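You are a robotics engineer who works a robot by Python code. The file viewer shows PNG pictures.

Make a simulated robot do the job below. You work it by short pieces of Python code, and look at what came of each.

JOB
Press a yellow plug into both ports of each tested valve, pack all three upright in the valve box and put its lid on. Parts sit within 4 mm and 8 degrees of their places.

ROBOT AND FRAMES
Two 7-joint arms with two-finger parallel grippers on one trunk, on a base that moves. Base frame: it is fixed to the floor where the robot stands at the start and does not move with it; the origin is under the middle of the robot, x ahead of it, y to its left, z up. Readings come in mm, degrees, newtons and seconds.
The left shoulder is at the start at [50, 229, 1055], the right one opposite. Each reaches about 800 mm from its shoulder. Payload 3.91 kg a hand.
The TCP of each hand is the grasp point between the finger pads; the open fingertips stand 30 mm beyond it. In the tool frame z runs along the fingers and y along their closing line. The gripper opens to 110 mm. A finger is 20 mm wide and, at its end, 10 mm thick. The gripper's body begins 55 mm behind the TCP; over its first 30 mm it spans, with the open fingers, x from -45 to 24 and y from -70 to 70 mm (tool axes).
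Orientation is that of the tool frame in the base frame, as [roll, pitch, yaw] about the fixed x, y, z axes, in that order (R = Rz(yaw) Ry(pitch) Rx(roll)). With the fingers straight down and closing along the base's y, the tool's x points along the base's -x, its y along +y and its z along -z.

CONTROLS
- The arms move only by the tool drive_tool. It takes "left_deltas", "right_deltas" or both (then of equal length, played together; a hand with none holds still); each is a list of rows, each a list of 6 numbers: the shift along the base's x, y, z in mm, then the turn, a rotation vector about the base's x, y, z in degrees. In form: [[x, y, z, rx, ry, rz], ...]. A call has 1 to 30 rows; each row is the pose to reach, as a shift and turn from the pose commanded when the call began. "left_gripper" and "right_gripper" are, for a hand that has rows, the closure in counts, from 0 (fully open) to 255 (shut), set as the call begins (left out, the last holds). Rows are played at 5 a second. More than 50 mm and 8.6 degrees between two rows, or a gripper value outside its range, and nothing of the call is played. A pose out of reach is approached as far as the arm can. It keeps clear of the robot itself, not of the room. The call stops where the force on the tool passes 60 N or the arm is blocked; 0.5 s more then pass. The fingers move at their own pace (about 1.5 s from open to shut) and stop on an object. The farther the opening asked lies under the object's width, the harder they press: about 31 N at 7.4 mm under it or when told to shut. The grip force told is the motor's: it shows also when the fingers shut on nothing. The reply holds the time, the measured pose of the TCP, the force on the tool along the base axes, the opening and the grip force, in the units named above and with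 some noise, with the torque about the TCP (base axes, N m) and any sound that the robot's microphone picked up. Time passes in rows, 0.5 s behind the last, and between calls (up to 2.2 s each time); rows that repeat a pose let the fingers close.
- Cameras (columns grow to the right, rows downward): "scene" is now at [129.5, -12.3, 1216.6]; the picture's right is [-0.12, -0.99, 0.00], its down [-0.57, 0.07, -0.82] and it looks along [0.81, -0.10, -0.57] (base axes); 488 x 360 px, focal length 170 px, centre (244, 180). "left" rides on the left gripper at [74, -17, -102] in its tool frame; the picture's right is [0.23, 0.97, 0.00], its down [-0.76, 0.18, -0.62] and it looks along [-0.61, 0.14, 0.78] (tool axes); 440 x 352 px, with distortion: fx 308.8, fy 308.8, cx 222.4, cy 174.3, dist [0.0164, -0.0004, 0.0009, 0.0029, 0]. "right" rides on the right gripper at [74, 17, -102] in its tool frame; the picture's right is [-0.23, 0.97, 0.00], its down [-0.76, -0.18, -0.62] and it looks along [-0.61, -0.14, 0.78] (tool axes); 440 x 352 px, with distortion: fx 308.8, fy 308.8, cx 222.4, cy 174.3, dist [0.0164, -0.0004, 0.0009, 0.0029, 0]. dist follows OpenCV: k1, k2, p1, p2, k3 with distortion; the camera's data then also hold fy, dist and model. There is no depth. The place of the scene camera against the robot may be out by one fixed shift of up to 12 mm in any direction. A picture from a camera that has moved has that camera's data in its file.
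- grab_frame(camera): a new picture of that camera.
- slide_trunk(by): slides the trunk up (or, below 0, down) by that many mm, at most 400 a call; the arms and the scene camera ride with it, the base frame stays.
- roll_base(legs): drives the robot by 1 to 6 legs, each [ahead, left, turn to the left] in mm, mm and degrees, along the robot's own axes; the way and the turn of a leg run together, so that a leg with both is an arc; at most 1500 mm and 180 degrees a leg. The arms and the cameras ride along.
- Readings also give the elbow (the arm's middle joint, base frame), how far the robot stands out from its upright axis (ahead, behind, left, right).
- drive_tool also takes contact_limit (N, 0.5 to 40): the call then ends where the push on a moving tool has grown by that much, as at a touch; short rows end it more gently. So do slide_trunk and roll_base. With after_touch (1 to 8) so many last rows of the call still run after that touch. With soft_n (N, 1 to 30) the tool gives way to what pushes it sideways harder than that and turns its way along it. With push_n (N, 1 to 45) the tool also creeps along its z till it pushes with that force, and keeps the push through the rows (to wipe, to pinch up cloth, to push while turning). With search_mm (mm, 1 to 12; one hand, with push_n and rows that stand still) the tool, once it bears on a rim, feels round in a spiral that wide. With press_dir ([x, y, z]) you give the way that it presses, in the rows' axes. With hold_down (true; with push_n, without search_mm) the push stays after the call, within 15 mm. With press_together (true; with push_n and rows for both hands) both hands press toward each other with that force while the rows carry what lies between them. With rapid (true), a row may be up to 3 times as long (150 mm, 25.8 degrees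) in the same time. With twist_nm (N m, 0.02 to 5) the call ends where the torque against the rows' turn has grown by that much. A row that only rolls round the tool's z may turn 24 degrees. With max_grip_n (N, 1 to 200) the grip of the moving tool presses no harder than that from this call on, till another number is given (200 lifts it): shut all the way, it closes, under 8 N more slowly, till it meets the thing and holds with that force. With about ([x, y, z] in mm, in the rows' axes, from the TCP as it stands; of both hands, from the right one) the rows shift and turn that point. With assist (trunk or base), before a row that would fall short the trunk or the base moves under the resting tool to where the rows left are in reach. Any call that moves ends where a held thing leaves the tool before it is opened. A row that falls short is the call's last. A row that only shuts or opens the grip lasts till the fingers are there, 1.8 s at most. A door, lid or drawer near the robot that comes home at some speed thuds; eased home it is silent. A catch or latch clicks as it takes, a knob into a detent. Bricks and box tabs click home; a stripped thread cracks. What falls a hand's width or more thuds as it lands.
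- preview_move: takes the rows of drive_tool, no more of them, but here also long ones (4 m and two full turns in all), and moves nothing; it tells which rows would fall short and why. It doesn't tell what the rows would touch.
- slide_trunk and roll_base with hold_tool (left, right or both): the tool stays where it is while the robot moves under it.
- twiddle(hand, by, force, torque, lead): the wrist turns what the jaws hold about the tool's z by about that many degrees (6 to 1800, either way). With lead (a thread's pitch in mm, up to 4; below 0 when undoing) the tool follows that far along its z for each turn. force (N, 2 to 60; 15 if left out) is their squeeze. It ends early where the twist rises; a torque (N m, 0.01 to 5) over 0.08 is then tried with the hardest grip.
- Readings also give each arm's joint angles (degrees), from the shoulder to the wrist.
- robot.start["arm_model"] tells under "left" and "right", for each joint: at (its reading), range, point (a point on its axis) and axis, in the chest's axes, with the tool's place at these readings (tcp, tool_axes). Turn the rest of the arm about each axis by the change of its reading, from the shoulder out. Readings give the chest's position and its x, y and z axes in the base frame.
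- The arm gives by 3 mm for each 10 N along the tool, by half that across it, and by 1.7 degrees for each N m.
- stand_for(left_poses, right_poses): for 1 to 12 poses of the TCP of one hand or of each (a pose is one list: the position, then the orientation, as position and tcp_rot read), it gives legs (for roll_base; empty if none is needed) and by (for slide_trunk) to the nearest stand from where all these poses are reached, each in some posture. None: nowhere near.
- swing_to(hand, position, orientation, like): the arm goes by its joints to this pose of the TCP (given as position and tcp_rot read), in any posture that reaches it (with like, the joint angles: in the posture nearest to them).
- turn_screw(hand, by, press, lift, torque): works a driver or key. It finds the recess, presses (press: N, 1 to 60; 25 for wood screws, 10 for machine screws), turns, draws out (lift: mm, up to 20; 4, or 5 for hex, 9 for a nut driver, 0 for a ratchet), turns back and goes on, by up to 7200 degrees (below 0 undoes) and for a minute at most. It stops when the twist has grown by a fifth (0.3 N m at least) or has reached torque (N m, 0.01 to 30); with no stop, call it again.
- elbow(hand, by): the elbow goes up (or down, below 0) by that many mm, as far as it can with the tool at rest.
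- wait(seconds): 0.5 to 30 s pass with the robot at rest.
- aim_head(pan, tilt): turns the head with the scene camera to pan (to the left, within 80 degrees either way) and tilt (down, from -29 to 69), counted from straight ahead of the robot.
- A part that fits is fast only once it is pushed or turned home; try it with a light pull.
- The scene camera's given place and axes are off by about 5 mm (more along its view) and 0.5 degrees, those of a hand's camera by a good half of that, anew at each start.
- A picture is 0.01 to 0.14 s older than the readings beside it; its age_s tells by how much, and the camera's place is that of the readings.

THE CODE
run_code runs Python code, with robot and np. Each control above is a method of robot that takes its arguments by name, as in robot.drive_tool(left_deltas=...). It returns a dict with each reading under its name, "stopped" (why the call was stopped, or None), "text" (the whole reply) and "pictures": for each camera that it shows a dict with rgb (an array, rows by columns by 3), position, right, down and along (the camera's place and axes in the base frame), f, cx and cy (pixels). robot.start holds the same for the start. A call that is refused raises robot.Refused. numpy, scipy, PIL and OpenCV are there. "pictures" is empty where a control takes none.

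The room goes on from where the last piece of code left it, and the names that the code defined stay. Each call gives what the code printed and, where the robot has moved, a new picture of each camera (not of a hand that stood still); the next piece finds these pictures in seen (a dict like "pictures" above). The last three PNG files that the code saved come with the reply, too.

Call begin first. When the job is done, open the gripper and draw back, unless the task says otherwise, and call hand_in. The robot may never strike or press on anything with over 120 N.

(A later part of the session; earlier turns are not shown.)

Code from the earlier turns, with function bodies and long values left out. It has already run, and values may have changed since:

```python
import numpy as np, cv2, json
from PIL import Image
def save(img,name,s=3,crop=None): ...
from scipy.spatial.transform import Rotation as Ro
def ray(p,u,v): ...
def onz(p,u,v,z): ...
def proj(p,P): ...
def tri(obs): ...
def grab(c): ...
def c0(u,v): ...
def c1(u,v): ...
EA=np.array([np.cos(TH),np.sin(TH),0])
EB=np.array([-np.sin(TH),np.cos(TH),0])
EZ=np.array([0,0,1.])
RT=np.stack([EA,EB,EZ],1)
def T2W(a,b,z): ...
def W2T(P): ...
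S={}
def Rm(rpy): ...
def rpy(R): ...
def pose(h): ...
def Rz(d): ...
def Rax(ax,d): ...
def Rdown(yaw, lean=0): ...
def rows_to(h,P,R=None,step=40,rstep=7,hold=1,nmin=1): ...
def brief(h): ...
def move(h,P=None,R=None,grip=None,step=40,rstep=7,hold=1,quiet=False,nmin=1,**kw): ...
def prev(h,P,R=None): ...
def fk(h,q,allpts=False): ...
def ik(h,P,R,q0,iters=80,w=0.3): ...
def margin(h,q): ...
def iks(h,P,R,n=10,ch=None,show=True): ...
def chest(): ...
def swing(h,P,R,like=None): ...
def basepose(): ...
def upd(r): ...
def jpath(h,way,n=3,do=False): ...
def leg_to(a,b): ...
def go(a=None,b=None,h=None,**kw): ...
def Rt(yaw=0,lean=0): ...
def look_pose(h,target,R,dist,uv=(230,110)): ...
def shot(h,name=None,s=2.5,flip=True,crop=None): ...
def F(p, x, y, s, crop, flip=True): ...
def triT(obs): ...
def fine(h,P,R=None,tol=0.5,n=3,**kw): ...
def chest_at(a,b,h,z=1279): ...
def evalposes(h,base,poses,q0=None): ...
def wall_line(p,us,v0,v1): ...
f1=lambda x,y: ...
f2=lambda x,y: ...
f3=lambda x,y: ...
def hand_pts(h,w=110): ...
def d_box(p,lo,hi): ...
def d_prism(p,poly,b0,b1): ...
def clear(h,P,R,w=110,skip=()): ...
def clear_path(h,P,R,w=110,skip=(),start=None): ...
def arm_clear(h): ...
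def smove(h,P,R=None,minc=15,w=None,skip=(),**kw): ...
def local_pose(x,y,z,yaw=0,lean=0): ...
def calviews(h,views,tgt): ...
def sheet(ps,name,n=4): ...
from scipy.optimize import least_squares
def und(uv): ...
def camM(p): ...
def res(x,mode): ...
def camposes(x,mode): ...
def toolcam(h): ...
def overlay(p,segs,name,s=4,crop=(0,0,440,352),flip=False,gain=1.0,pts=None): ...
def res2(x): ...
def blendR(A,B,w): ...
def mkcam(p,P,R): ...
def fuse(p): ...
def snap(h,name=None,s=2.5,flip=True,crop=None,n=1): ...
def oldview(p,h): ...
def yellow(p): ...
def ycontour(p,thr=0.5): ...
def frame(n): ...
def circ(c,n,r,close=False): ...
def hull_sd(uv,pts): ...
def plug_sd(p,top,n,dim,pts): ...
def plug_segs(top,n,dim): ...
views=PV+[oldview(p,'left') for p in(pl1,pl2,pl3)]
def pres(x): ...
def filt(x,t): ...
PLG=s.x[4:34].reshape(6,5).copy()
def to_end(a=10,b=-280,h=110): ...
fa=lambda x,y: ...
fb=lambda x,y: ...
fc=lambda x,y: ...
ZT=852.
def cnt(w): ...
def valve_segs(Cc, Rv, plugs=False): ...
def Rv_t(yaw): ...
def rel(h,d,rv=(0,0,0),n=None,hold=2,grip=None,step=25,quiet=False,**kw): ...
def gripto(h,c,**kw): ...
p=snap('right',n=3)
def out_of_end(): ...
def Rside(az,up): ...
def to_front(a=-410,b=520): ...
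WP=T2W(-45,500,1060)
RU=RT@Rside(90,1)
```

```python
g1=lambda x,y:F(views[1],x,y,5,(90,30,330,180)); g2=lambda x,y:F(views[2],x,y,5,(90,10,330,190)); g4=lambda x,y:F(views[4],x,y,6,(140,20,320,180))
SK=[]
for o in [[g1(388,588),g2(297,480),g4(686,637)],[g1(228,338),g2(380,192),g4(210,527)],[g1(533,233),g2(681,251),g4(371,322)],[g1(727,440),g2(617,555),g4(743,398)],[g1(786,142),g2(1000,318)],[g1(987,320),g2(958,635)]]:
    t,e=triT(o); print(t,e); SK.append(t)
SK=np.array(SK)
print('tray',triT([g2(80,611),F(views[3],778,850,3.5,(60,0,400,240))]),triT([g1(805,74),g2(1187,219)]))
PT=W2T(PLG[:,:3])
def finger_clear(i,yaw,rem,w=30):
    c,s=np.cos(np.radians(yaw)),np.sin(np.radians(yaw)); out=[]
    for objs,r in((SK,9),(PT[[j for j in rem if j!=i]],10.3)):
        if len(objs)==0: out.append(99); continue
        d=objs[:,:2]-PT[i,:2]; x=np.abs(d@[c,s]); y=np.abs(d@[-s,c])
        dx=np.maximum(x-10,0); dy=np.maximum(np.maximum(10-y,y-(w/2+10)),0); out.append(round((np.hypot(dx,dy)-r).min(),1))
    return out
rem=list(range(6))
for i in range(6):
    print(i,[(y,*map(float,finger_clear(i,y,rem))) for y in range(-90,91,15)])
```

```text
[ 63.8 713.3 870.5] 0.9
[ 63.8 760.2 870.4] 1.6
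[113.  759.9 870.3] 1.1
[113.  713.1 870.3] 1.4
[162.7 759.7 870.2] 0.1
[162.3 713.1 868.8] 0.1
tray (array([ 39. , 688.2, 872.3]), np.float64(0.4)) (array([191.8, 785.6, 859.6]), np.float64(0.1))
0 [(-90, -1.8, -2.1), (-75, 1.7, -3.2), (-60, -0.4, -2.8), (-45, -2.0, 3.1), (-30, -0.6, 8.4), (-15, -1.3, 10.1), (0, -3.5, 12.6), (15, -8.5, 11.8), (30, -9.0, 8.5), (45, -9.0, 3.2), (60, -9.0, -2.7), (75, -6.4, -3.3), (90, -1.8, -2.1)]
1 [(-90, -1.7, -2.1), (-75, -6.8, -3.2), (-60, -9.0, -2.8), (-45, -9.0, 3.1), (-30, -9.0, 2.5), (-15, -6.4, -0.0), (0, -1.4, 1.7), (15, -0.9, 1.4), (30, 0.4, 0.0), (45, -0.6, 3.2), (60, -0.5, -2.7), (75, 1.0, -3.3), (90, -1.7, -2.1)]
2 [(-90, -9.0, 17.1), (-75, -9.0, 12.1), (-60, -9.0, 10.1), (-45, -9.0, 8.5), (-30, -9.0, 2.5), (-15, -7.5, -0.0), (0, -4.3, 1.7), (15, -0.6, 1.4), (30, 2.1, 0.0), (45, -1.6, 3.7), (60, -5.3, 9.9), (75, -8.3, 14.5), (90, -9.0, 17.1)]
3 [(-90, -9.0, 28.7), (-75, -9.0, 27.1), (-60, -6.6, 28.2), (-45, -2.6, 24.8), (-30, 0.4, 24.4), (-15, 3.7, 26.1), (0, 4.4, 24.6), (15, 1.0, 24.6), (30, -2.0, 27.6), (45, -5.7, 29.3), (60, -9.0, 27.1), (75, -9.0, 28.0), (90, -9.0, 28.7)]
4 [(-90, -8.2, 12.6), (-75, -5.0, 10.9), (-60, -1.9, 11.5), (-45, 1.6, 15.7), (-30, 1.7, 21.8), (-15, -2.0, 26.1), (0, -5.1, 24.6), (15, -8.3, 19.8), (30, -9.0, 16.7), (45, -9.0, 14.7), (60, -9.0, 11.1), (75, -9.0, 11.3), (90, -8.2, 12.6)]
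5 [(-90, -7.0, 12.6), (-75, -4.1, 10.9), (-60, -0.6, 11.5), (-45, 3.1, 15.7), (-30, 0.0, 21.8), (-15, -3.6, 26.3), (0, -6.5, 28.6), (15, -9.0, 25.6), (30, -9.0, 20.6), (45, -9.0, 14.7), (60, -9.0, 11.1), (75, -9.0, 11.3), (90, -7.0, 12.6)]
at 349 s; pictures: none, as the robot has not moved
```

```python
DIM=np.array([10.3,10.0,5.5,8.0])
def fit_plug(p,top0,n,basis,t=(8,4,2),tilt=False,dim=None):
    dim=DIM if dim is None else dim
    c0=ycontour(p); basis=np.array(basis,float); k=len(basis); u,v,n=frame(np.array(n,float))
    x=np.zeros(k+(2 if tilt else 0))
    def un(x): return top0+x[:k]@basis,(n+(x[k]*u+x[k+1]*v)/57.3 if tilt else n)
    for tt in t:
        c=c0[np.abs(plug_sd(p,*un(x),dim,c0))<tt]
        s=least_squares(lambda x:np.r_[plug_sd(p,*un(x),dim,c),x*.05],x,loss='cauchy',f_scale=max(.4,tt/5)); x=s.x
    top,nn=un(x); return top,nn/np.linalg.norm(nn),x,np.median(abs(s.fun)),len(c)
def align_z(R,zdir):
    z=R[:,2]; ax=np.cross(z,zdir); 
    return R if np.linalg.norm(ax)<1e-6 else Ro.from_rotvec(ax/np.linalg.norm(ax)*np.arcsin(np.linalg.norm(ax))).as_matrix()@R
def over_plug(i,yaw,n=None,h0=25):
    top=PLG[i,:3]; n=np.r_[PLG[i,3:]/100,1] if n is None else n; n=n/np.linalg.norm(n)
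    R=align_z(Rt(yaw,0),-n)
    smove('left',top+n*30+[0,0,90],R,grip=cnt(31),w=50,quiet=True)
    smove('left',top+n*(30+h0),R,minc=5,hold=2,skip=('plugs',))
    return top,n,R
def locate(top,n,name='a.png'):
    p=snap('left',n=2); t,_,x,m,k=fit_plug(p,top,n,[EA,EB]); print('plug',W2T(t),x,round(m,2),k,'in tool',p['R'].T@(t-p['P']))
    uv=proj(p,t)[0].astype(int); overlay(p,plug_segs(t,n,DIM),name,6,(max(uv[0]-70,0),max(uv[1]-60,0),uv[0]+70,uv[1]+70),True,1.4)
    return p,t
top,n,R=over_plug(0,-20,n=EZ)
p,t=locate(top,n)
```

```text
off by [-3.4 -0.3 -0.6]
   clear (79.9, 'plugs') arm (170.5, 'card1') [85.5, 47.1, -97.8, 102.5, -95.6, 79.8, -143.7]
left T [ 48.  731.8 934.4] W [746.  636.3 934.4] rpy [179.9, 0.0, 128.7] F [0.0, -0.3, 1.0] w 31.1 g 0.0 elbT [-131.  955. 1213.]
   clear (52.9, 'table') arm (151.1, 'card1') [78.7, 44.9, -100.3, 97.4, -100.8, 73.0, -145.5]
plug [ 46.31 730.89 879.87] [-1.96  0.35] 0.14 118 in tool [ 2.5  -2.18 54.88]
at 353 s; pictures: scene, right, left, a.png
```

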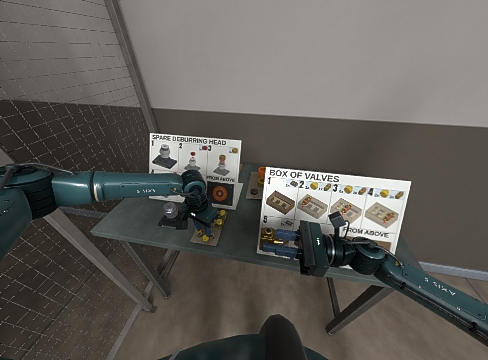

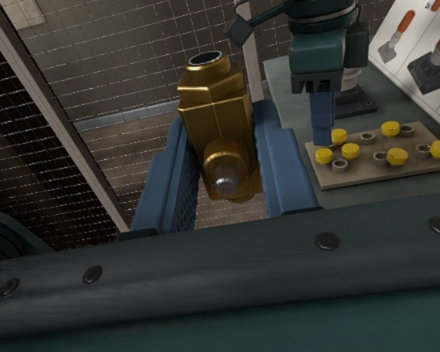

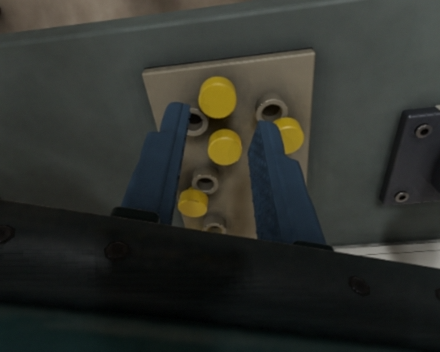

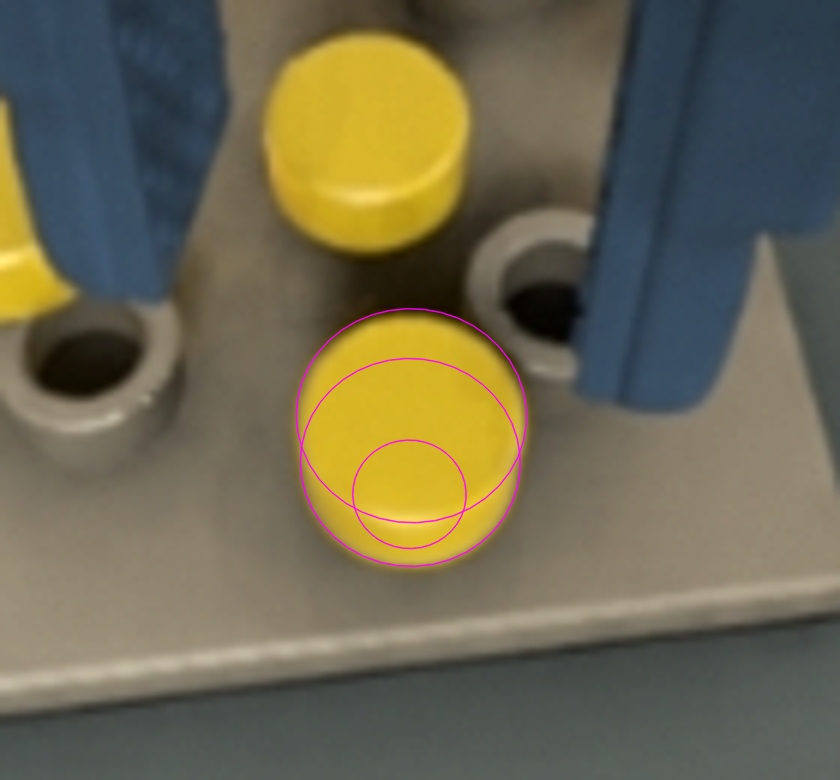

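```python
d=p['R'].T@(t-p['P'])
rel('left',p['R']@(d-[0,0,36]),contact_limit=4)
p,t=locate(t,n)
pr=snap('right',n=2)
def finger_segs(P,R,w): return [P+np.array([(-10,sy*w/2,0),(-10,sy*w/2,30),(10,sy*w/2,30),(10,sy*w/2,0)])@R.T for sy in(-1,1)]+[P+np.array([(-10,sy*(w/2+10),10),(-10,sy*(w/2+10),30),(10,sy*(w/2+10),30),(10,sy*(w/2+10),10)])@R.T for sy in(-1,1)]
overlay(pr,plug_segs(t,n,DIM)+finger_segs(p['P'],p['R'],31),'b.png',10,(290,110,370,190),False,1.4);
```

```text
left T [ 46.4 731.3 917.1] W [744.4 636.7 917.1] rpy [179.9, 0.0, 128.7] F [0.3, 0.8, 0.7] w 31.1 g 0.1 elbT [-131.  949. 1206.]
plug [ 47.16 731.26 879.87] [0.85 0.37] 0.17 126 in tool [ 0.45  0.85 37.93]
at 356 s; pictures: scene, right, left, a.png, b.png
```

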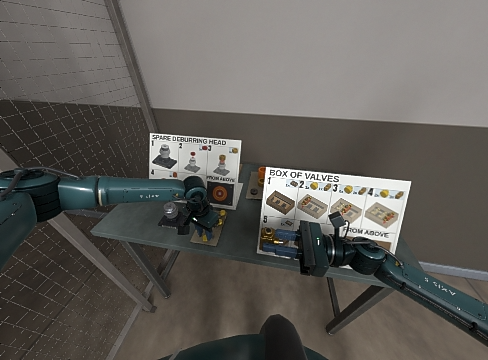

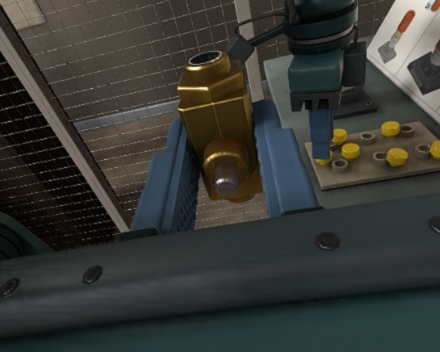

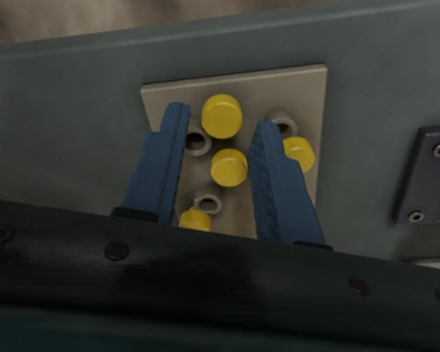

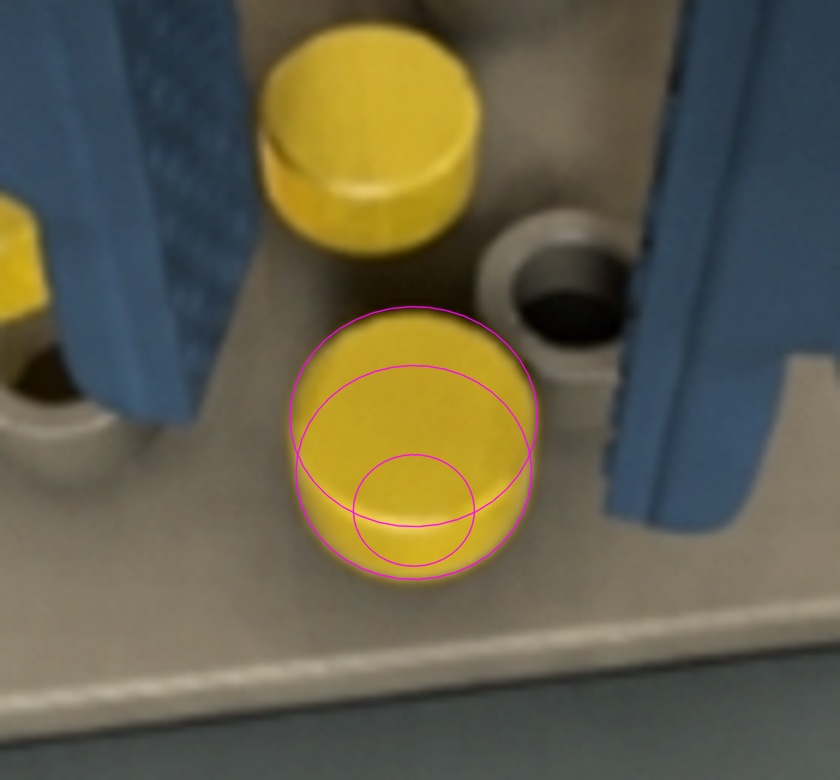

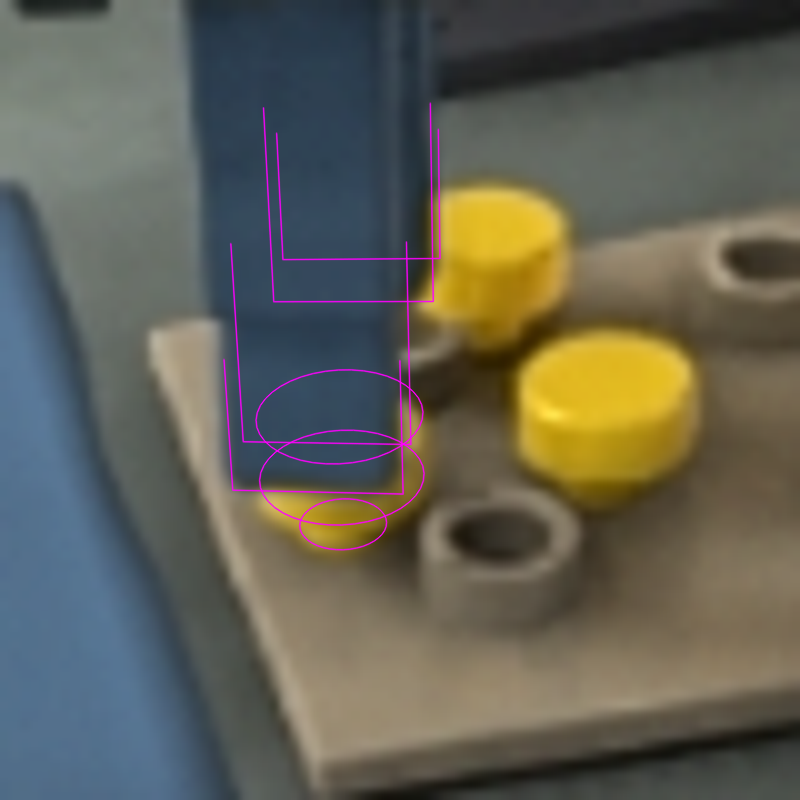

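```python
rel('left',p['R']@np.array([0.3,0.8,15.0]),contact_limit=4)
p=snap('left',n=1); tt,_,x,m,k=fit_plug(p,t,n,[EA,EB]); print(W2T(tt),p['R'].T@(tt-p['P']))
gripto('left',255)
rel('left',[0,0,40])
def inhand(name='a.png',t0=(0,0,22)):
    p=snap('left',n=3); tc=toolcam('left'); tc['rgb']=p['rgb']
    t,nn,x,m,k=fit_plug(tc,np.array(t0,float),np.array([0,0,-1.]),[[1,0,0],[0,0,1]],t=(5,3,1.5)); print('in hand',t,x,m,k)
    overlay(tc,plug_segs(t,nn,DIM),name,8,(175,85,275,195),True,1.4); return p,t
p,th=inhand()
```

```text
left T [ 46.2 731.8 902.3] W [744.5 637.2 902.3] rpy [179.9, 0.0, 128.7] F [0.7, 0.0, -0.3] w 31.1 g 0.1 elbT [-134.  950. 1199.]
[ 45.76 730.67 879.87] [ 0.85 -1.42 22.43]
left T [ 46.4 731.4 902.6] W [744.4 636.8 902.6] rpy [179.9, 0.0, 128.7] F [0.4, -0.4, 0.4] w 19.4 g 30.9 elbT [-134.  950. 1199.]
left T [ 47.7 734.  942.3] W [746.9 638.3 942.3] rpy [179.9, 0.0, 128.7] F [0.4, 0.2, -0.3] w 19.4 g 31.0 elbT [-135.  959. 1217.]
in hand [-0.33  0.   24.34] [-0.33  2.34] 0.18907029028565603 85
at 361 s; pictures: scene, left, a.png
```

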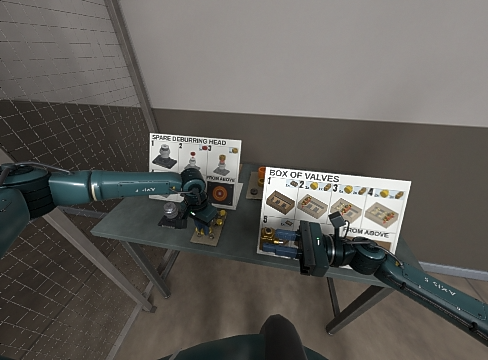

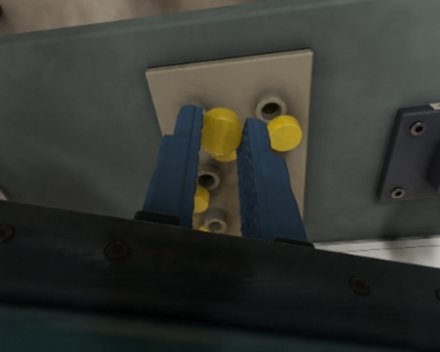

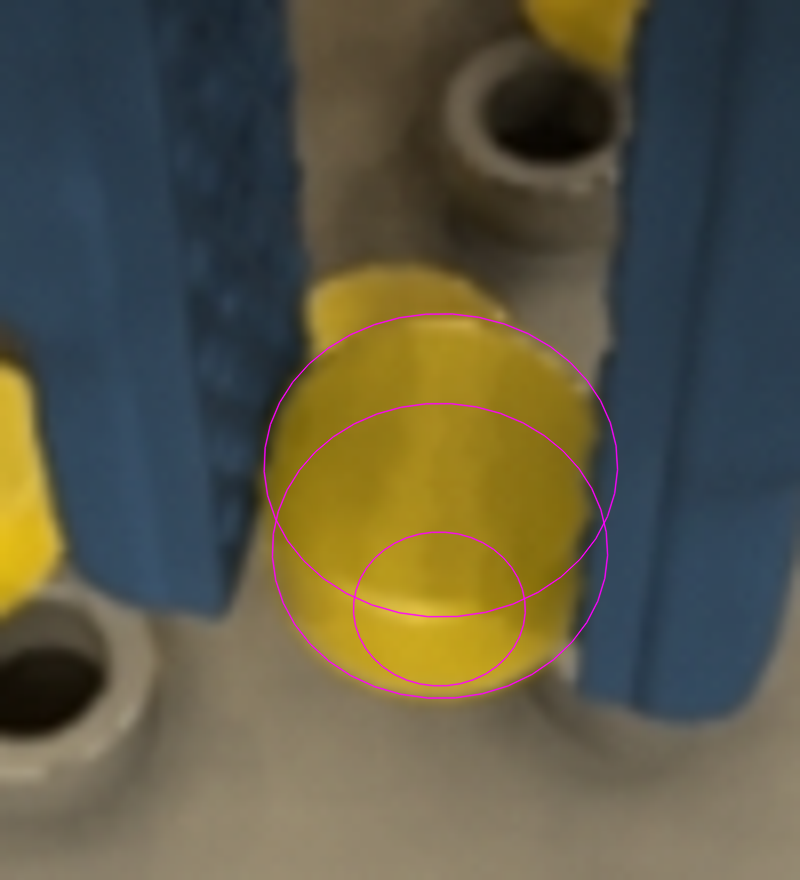

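```python
VH=np.array([0.3,0,20.5])  # valve centre in the right tool
def port_world(sgn,pr):
    return pr['P']+pr['R']@(VH+[sgn*36.5,0,0]), sgn*pr['R'][:,0]
smove('left',T2W(20,710,1100),Rt(0,0),quiet=True)
pr=snap('right'); pw,ax=port_world(1,pr); print(W2T(pw),ax@RT)
RL=align_z(Rt(0,0),-ax)
smove('left',pw+ax*110+EB*40,RL,quiet=True)
smove('left',pw+ax*(40+12),RL,hold=2)
pl=snap('left','a.png',6,crop=(150,50,300,200),n=2); pr=snap('right','b.png',6,False,crop=(140,0,290,130),n=2)
```

```text
clear (29.9, 'plugs') arm (219.6, 'card1') [93.6, 47.5, -90.3, 109.5, -86.6, 91.2, -117.9]
[ -46.    518.34 1096.56] [ 0. -0.  1.]
  off by [-2.7  0.9  2.7]
   clear (138.8, 'card1') arm (303.9, 'card1') [106.1, 23.1, -82.4, 108.6, -71.5, 98.2, -92.1]
left T [ -44.1  520.9 1148.7] W [ 558.7  502.6 1148.7] rpy [179.7, 0.0, 149.2] F [0.1, -0.7, 0.0] w 19.4 g 30.9 elbT [ -62.  817. 1322.]
  off by [2.9 1.3 0.1]
   clear (183.5, 'card1') arm (256.7, 'card1') [101.2, 16.7, -88.3, 106.5, -78.3, 91.9, -89.9]
at 367 s; pictures: scene, left, a.png, b.png
```

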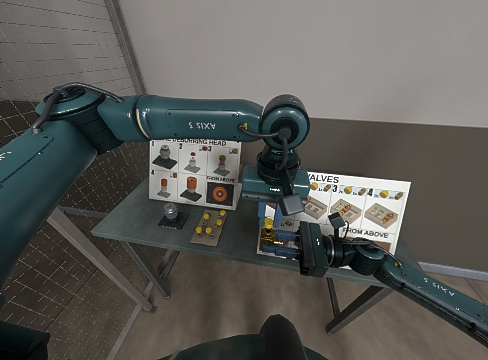

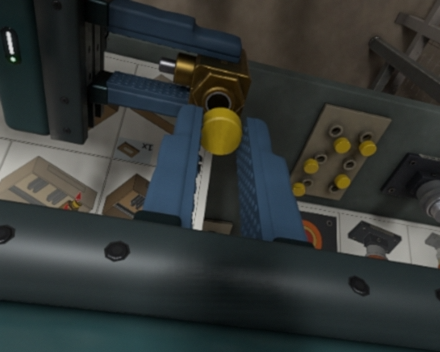

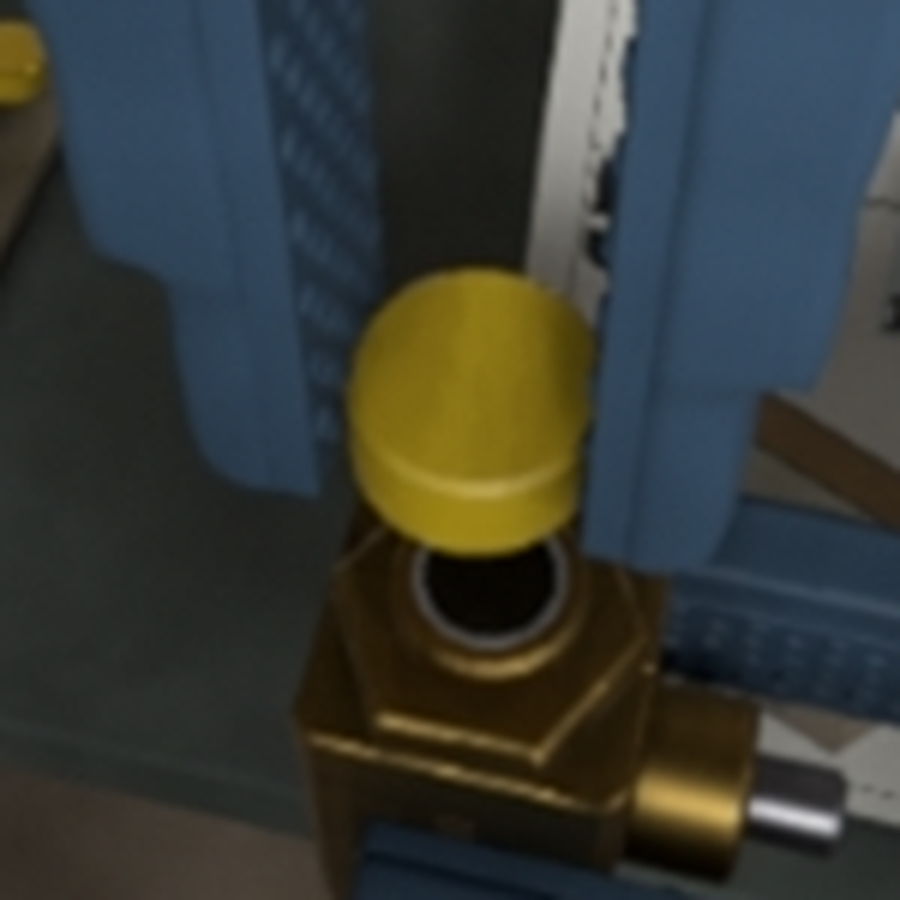

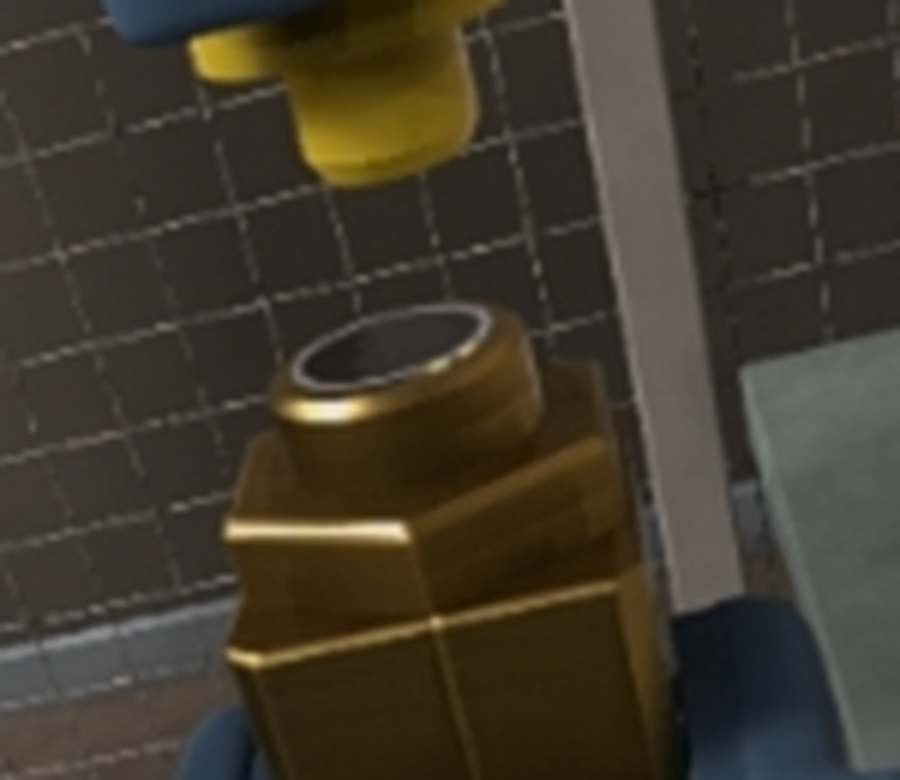

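```python
from scipy.ndimage import map_coordinates
def ring_pts(p,c,n,r=6.9,span=2.0,N=48):
    u,v,n=frame(n); A=np.linspace(0,2*np.pi,N,endpoint=False); rr=np.arange(-span,span+.01,.1)
    a=p['rgb'].astype(np.float32); B=a[...,2]-0.6*np.maximum(a[...,0]-a[...,2],0); out=[]
    for t in A:
        d=np.cos(t)*u+np.sin(t)*v; uv=proj(p,c+(r+rr)[:,None]*d)
        g=map_coordinates(B,[uv[:,1],uv[:,0]],order=3); i=g.argmax()
        if 2<i<len(rr)-3 and g[i]-max(g[0],g[-1])>6: out.append(uv[i])
    return np.array(out).reshape(-1,2)
def ring_center(p,c,n,r=6.9,R=4):
    u,v,n=frame(n); a=p['rgb'].astype(np.float32); B=np.clip(a[...,2]-0.6*np.maximum(a[...,0]-a[...,2],0),0,110); best=(-1e9,)
    uv0=proj(p,circ(c,n,r)); uv1=proj(p,circ(c,n,r-1.6)); uv2=proj(p,circ(c,n,r+1.4)); 
    for dx in np.arange(-R*2,R*2+.1,.5):
        for dy in np.arange(-R*2,R*2+.1,.5):
            f=lambda uv:map_coordinates(B,[uv[:,1]+dy,uv[:,0]+dx],order=1)
            sc=np.clip(f(uv0)-np.maximum(f(uv1),f(uv2)),-5,25).sum()
            if sc>best[0]: best=(sc,dx,dy)
    uv=proj(p,c)[0]+best[1:]; o,d=ray(p,*uv); return o+d*np.linalg.norm(c-o)
def align_fit(pl,pr,sgn,th=(0,0,23),show=True):
    pw,ax=port_world(sgn,pr); u,v,ax=frame(ax)
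    top0=pl['P']+pl['R']@np.array(th,float); n0=-pl['R'][:,2]
    use=[pl,pr] if sgn>0 else [pl]
    rp=[ring_pts(p,ring_center(p,pw,ax),ax,span=1.3) for p in use]
    c0=[ycontour(p) for p in use]
    def un(x):
        q=dict(pr); q['position']=pr['position']+x[9:12]
        return top0+x[0:3],n0+(x[3]*u+x[4]*v)/57.3,pw+x[5:8],6.9+x[8],[pl,q][:len(use)]
    x=np.zeros(12)
    for tt in(7,4,1.5):
        top,n,c,r,ps=un(x); cs=[cc[np.abs(plug_sd(p,top,n,DIM,cc))<tt] for p,cc in zip(ps,c0)]
        def f(x):
            top,n,c,r,ps=un(x)
            return np.concatenate([plug_sd(p,top,n,DIM,cc)*.6 for p,cc in zip(ps,cs)]+[hull_sd(proj(p,circ(c,ax,r)),k) for p,k in zip(ps,rp)]+[pl['R'].T@x[0:3]*[.1,1,.1],x[3:5]*.1,(x[5:8]-x[9:12])*.3,[x[8]*2],x[9:12]*.2])
        s=least_squares(f,x,loss='cauchy',f_scale=max(.4,tt/5)); x=s.x
    top,n,c,r,ps=un(x); n/=np.linalg.norm(n); tip=top-18*n
    print('plug in hand',pl['R'].T@(top-pl['P']),'lean deg (a,b)',np.degrees((n-ax)@RT)[:2],'port in hand',pr['R'].T@(c-pr['P']-x[9:12]),'r',round(r,2),'npts',[len(k) for k in rp],'res',np.median(abs(s.fun)).round(2))
    print('port - tip (a,b,z)',(c-tip)@RT)
    if show:
        segs=plug_segs(top,n,DIM)+[circ(c,ax,r,1)]
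        ims=[overlay(ps[0],segs,None,6,(160,60,280,170),True,1.3)]
        if sgn>0: ims.append(overlay(ps[1],segs,None,6,(145,0,265,110),False,1.3))
        Image.fromarray(np.hstack(ims)).save('a.png')
    return c-tip,n,ax
d,n,ax=align_fit(pl,pr,1)
```

```text
plug in hand [ 0.2   1.24 23.85] lean deg (a,b) [0.62 8.63] port in hand [37.27  0.39 19.69] r 6.27 npts [33, 33] res 0.22
port - tip (a,b,z) [ -2.79  -0.23 -10.05]
at 367 s; pictures: a.png
```

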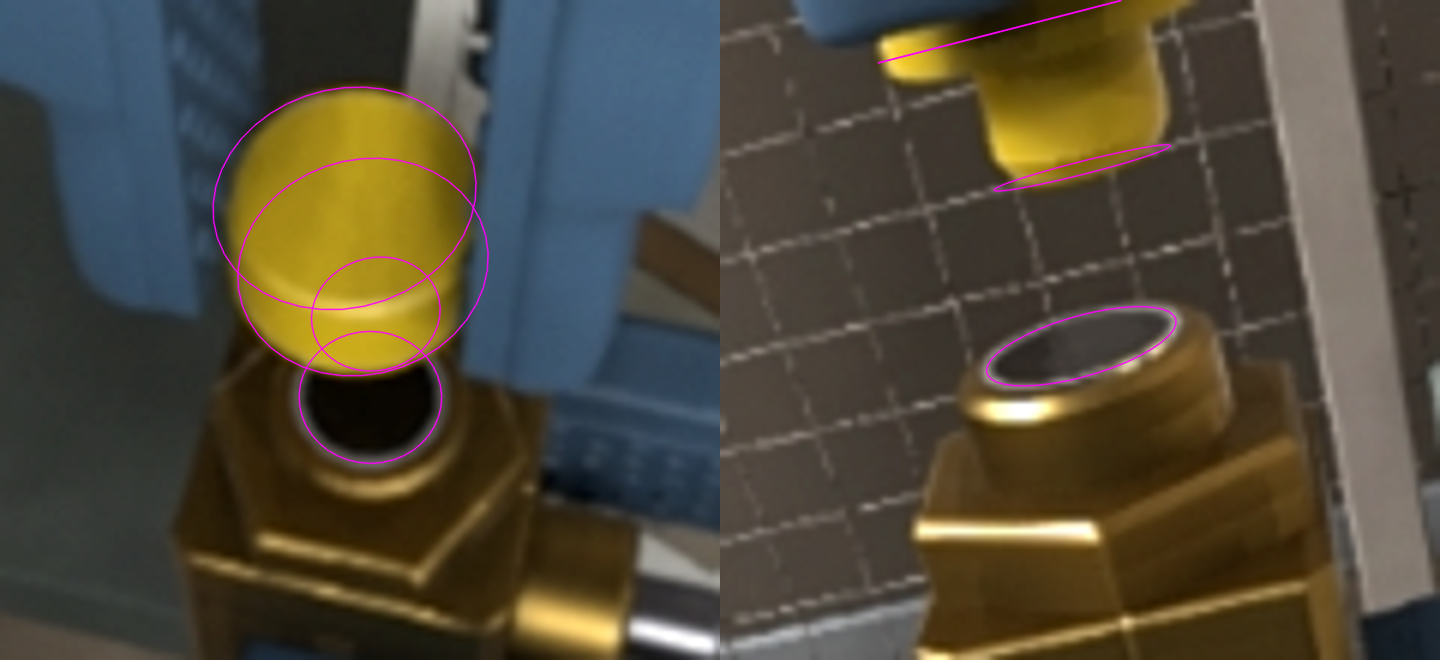

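```python
DIM=np.array([10.1,10.0,5.5,8.0])
def not_finger(p,c):
    a=p['rgb'].astype(np.float32); blue=((a[...,2]>a[...,0]*1.25)&(a[...,2]>25)).astype(np.uint8); blue=cv2.dilate(blue,np.ones((5,5)))
    i=np.clip(np.round(c).astype(int),0,[439,351]); return c[(blue[i[:,1],i[:,0]]==0)&(c[:,1]>1.5)]
def align_fit(pl,pr,sgn,th=(0,0,23),show=True,thw=.1,ph=None):
    pw,ax=port_world(sgn,pr); ax=ax/np.linalg.norm(ax)
    top0=pl['P']+pl['R']@np.array(th,float); n0=-pl['R'][:,2]
    use=[pl,pr] if sgn>0 else [pl]
    rp=[ring_pts(p,ring_center(p,pw,ax,6.3),ax,6.3,span=1.3) for p in use]
    c0=[not_finger(p,ycontour(p)) for p in use]
    def un(x):
        q=dict(pr); q['position']=pr['position']+x[9:12]
        return top0+x[0:3],n0+(x[3]*pl['R'][:,0]+x[4]*pl['R'][:,1])/57.3,pw+x[5:8],6.3+x[8],[pl,q][:len(use)]
    x=np.zeros(12)
    for tt in(7,4,1.5):
        top,n,c,r,ps=un(x); cs=[cc[np.abs(plug_sd(p,top,n,DIM,cc))<tt] for p,cc in zip(ps,c0)]
        def f(x):
            top,n,c,r,ps=un(x)
            return np.concatenate([plug_sd(p,top,n,DIM,cc)*.6 for p,cc in zip(ps,cs)]+[hull_sd(proj(p,circ(c,ax,r)),k) for p,k in zip(ps,rp) if len(k)]+[pl['R'].T@x[0:3]*[thw,1,thw],x[3:5]*[.15,1],(x[5:8]-x[9:12])*.3,[x[8]*2],x[9:12]*.2])
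        s=least_squares(f,x,loss='soft_l1',f_scale=max(.3,tt/5)); x=s.x
    top,n,c,r,ps=un(x); n/=np.linalg.norm(n); tip=top-18*n
    print('plug in hand',pl['R'].T@(top-pl['P']),'lean deg (a,b)',np.degrees((n-ax)@RT)[:2],'port in hand',pr['R'].T@(c-pr['P']-x[9:12]),'r',round(r,2),'npts',[len(k) for k in rp],'res',np.median(abs(s.fun)).round(2))
    print('port - tip (a,b,z)',(c-tip)@RT)
    if show:
        segs=plug_segs(top,n,DIM)+[circ(c,ax,r,1)]
        ims=[overlay(ps[0],segs,None,6,(160,60,280,170),True,1.3)]
        if sgn>0: ims.append(overlay(ps[1],segs,None,6,(145,0,265,110),False,1.3))
        Image.fromarray(np.hstack(ims)).save('a.png')
    return c-tip,n,ax
d,n,ax=align_fit(pl,pr,1)
rel('left',d+ax*5)
pl=snap('left',n=2);pr=snap('right',n=2)
d,n,ax=align_fit(pl,pr,1)
```

```text
plug in hand [ 0.48 -0.14 23.62] lean deg (a,b) [-1.   -2.41] port in hand [36.72  0.18 21.45] r 6.31 npts [36, 48] res 0.15
port - tip (a,b,z) [ -2.95  -2.3  -10.24]
left T [ -44.5  517.3 1141.8] W [ 556.5  499.7 1141.8] rpy [179.6, 0.0, 149.2] F [0.1, -0.4, 0.0] w 19.4 g 31.1 elbT [ -64.  814. 1323.]
plug in hand [ 0.47 -0.29 23.39] lean deg (a,b) [ 0.05 -4.  ] port in hand [37.1   0.34 20.18] r 6.24 npts [24, 47] res 0.18
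port - tip (a,b,z) [-1.3   0.52 -3.92]
at 369 s; pictures: scene, left, a.png
```

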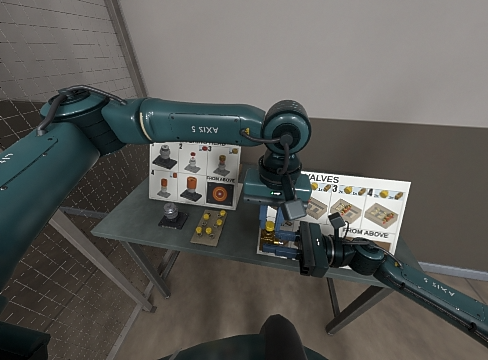

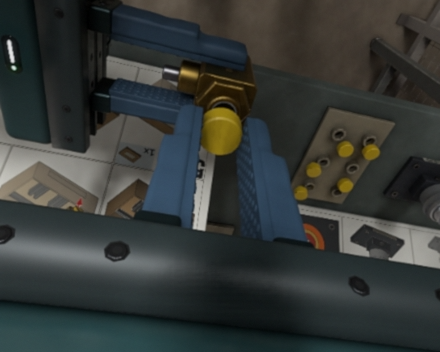

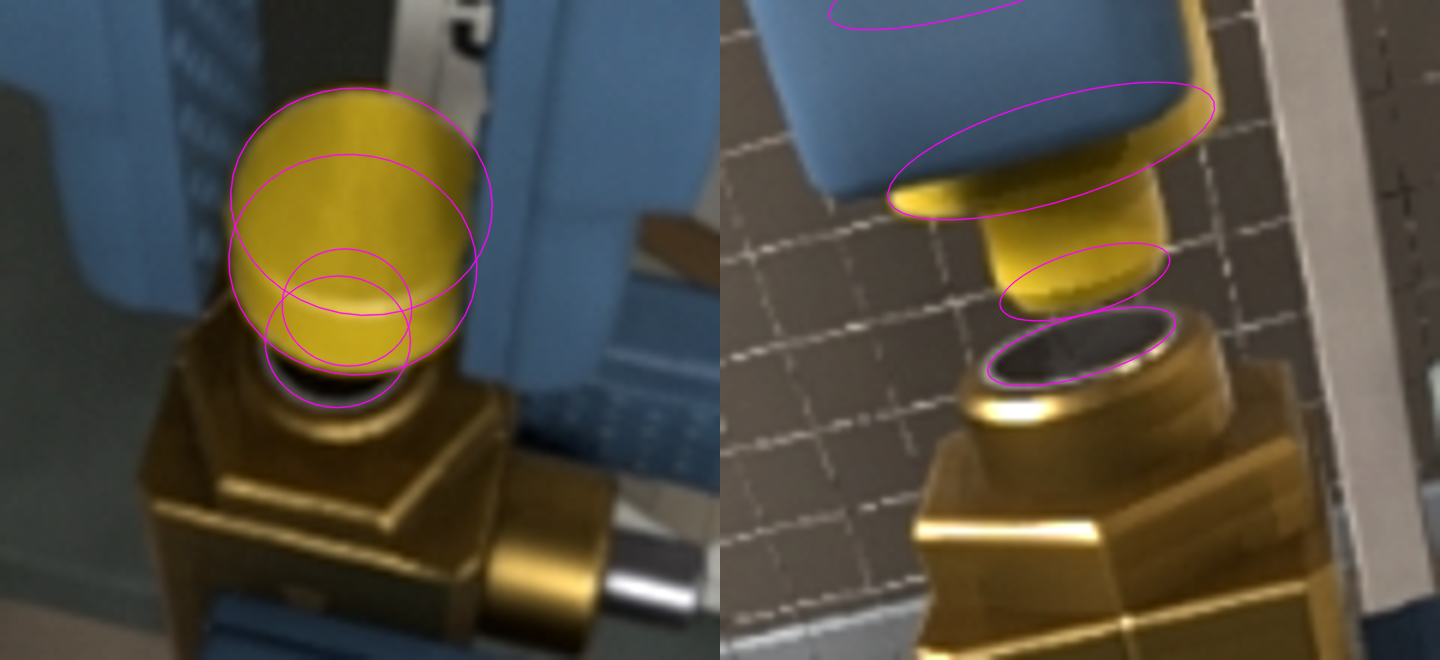

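```python
def FT(h): return (np.array(S[h+'_wrist_force'])@RT).round(1)
rel('left',-1.2*EA+0.9*EB-1.5*EZ)
pl=snap('left',n=2);pr=snap('right',n=2)
d,n,ax=align_fit(pl,pr,1,th=(0.5,0,23.5),thw=1)
print(FT('left'),FT('right'))
```

```text
left T [ -46.8  518.2 1140.9] W [ 555.   501.7 1140.9] rpy [179.7, 0.0, 149.2] F [-0.2, 0.1, -0.6] w 19.4 g 31.1 elbT [ -60.  817. 1322.]
plug in hand [ 4.18 -1.68 17.75] lean deg (a,b) [ 1.03 -3.28] port in hand [36.15 -0.29 23.23] r 6.63 npts [15, 37] res 0.21
port - tip (a,b,z) [ 0.29  0.06 -1.96]
[0.7 0.2 0.8] [ 0.2 -0.8 -4.3]
at 370 s; pictures: scene, a.png
```

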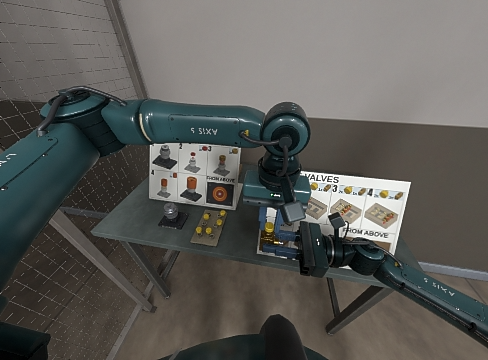

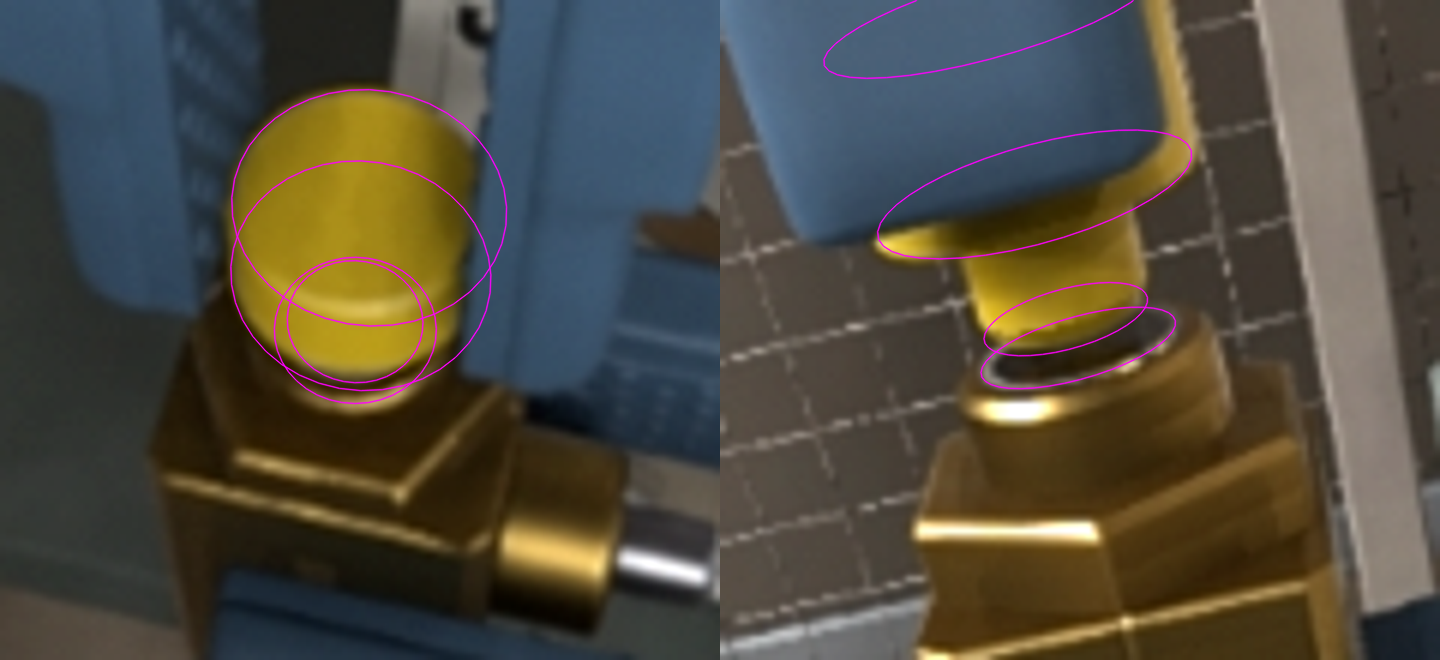

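```python
def side(name='a.png'):
    pr=snap('right'); pl=snap('left')
    Image.fromarray(np.hstack([overlay(pl,[],None,5,(160,60,290,180),True,1.3),overlay(pr,[],None,5,(140,0,270,120),False,1.3)])).save(name); return pl,pr
rel('left',0.3*EA-1.5*EZ,quiet=True); print(FT('left'),FT('right'))
for i in range(5):
    rel('left',[0,0,-2],quiet=True,hold=3); print(W2T(S['left_position']).round(1),FT('left'),FT('right'),S['right_wrist_torque'])
    if FT('left')[2]>10: break
side();
```

```text
[-0.1  0.4 -0.5] [-0.3  0.1 -4.4]
[ -46.7  519.3 1137.6] [-0.8  1.5  0.5] [ 0.5 -1.3 -5.9] [-0.05, 0.05, -0.01]
[ -47.9  518.9 1137. ] [0.3 1.3 3.5] [-0.5 -0.7 -8.1] [-0.12, 0.03, 0.04]
[ -46.8  518.  1134.7] [2.  1.3 5.3] [-0.9 -1.8 -9.1] [-0.13, 0.03, 0.03]
[ -47.1  519.7 1133.8] [1.5 2.4 6.4] [ -0.4  -2.  -11.9] [-0.16, 0.04, 0.01]
[ -47.2  518.6 1131.6] [1.9 2.5 5.5] [ -0.6  -2.5 -11.4] [-0.18, 0.03, 0.04]
at 377 s; pictures: scene, right, left, a.png
```

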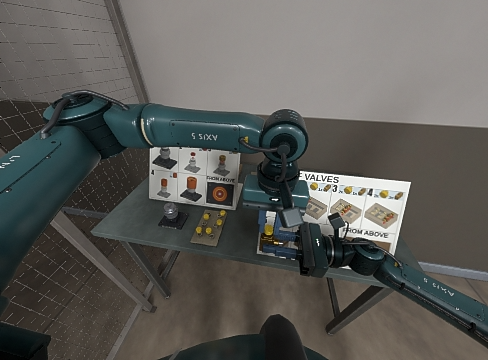

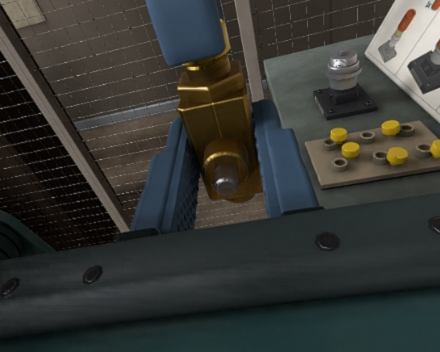

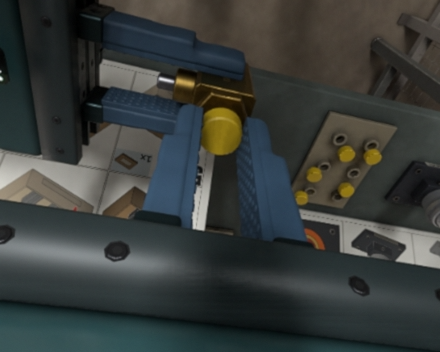

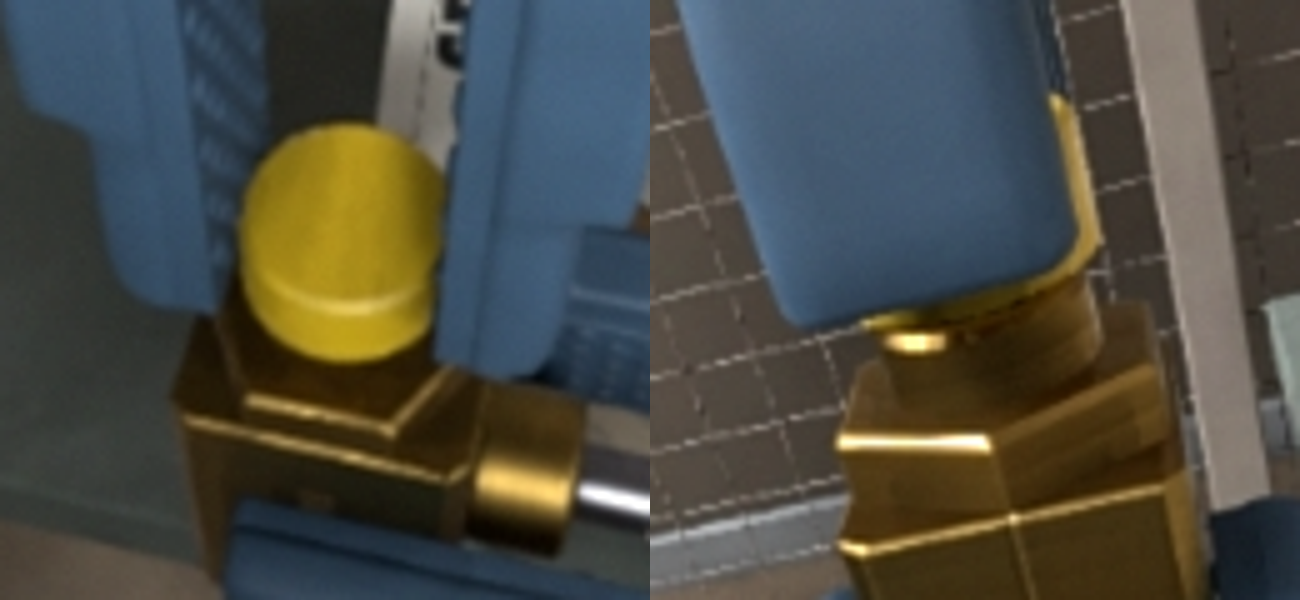

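```python
for i in range(6):
    rel('left',[0,0,-2],quiet=True,hold=3); print(W2T(S['left_position']).round(1),FT('left'),FT('right'),S['right_wrist_torque'])
    if FT('left')[2]>17: break
side();
```

```text
>> heard: snap
[ -47.3  518.5 1130.2] [0.3 3.1 6.7] [ -0.7  -3.5 -10.8] [-0.09, -0.01, 0.01]
[ -47.1  518.2 1128.6] [0.8 3.4 6.9] [ -0.8  -3.  -11.5] [-0.12, 0.02, 0.05]
[ -47.2  517.5 1128.1] [ 1.4  3.4 10.9] [ -0.3  -3.6 -13.9] [-0.13, 0.08, 0.0]
[ -47.8  518.  1126.8] [ 0.3  3.7 11.6] [ -0.4  -4.8 -16.2] [-0.18, 0.03, 0.01]
[ -47.5  518.6 1126.4] [-0.   3.6 14.4] [ -0.7  -3.8 -18.6] [-0.2, 0.08, 0.0]
[ -47.5  517.8 1124.3] [-0.5  4.9 17.1] [ -0.3  -3.7 -21.3] [-0.16, 0.05, 0.03]
at 383 s; pictures: scene, right, left, a.png
```

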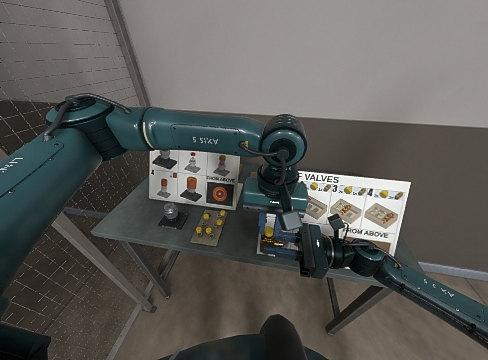

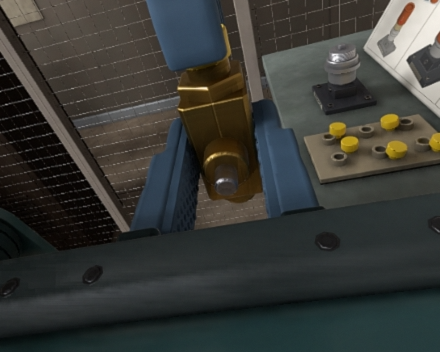

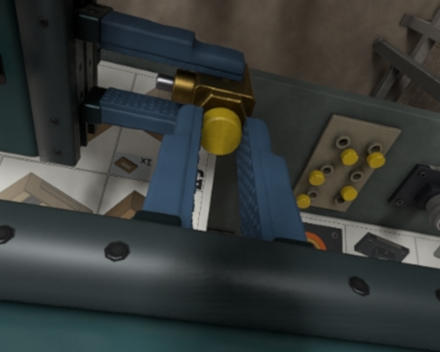

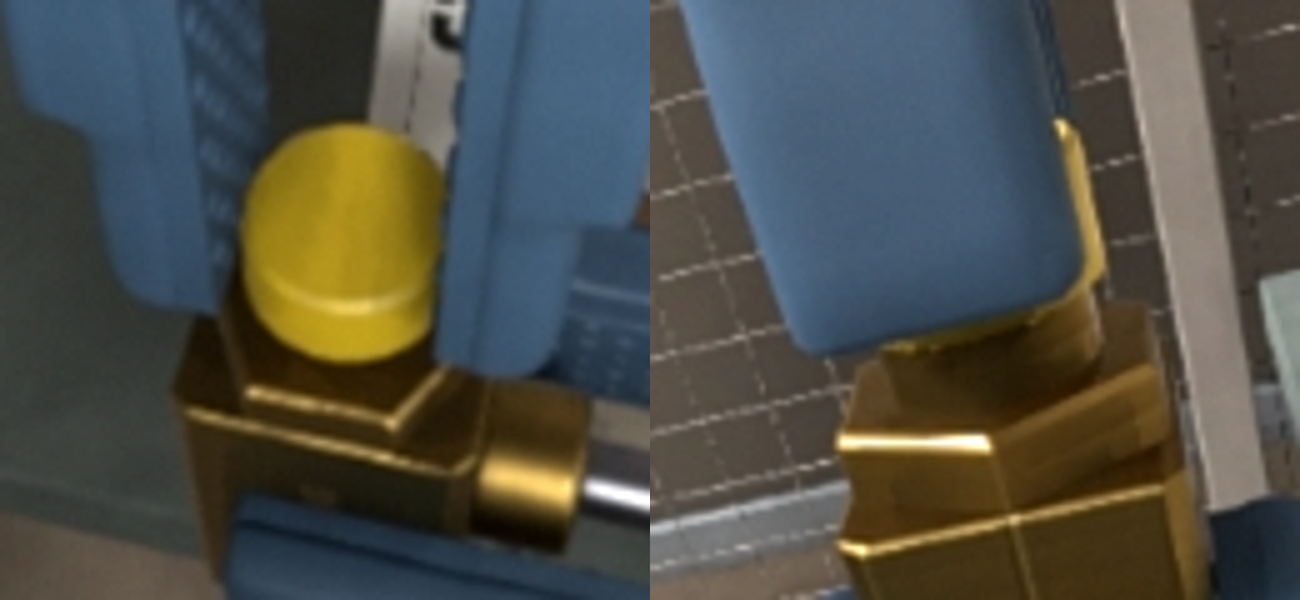

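```python
rel('left',[0,0,11],quiet=True,hold=3,n=3); print(FT('left'),FT('right'))
rel('left',[0,0,3],quiet=True,hold=3); print('pull',FT('left'),FT('right'))
side('b.png')
rel('left',[0,0,-2],quiet=True,hold=3); print(FT('left'),FT('right'))
gripto('left',cnt(34))
rel('left',[0,0,35])
pl,pr=side();
```

```text
[0.5 3.9 5.7] [  0.5  -2.8 -11. ]
pull [ 1.6  2.1 -0.4] [-0.7 -2.7 -4.3]
[1.6 2.9 3.5] [-1.6 -3.3 -6.6]
left T [ -48.6  517.  1128.5] W [ 552.8  501.6 1128.5] rpy [179.7, -0.4, 149.2] F [-0.1, 0.2, -0.3] w 34.4 g 0.0 elbT [ -62.  816. 1315.]
left T [ -49.1  516.  1165.2] W [ 551.9  501.  1165.2] rpy [179.7, -0.4, 149.2] F [-0.9, -0.2, 0.5] w 34.4 g 0.1 elbT [ -63.  812. 1330.]
at 391 s; pictures: scene, right, left, b.png, a.png
```

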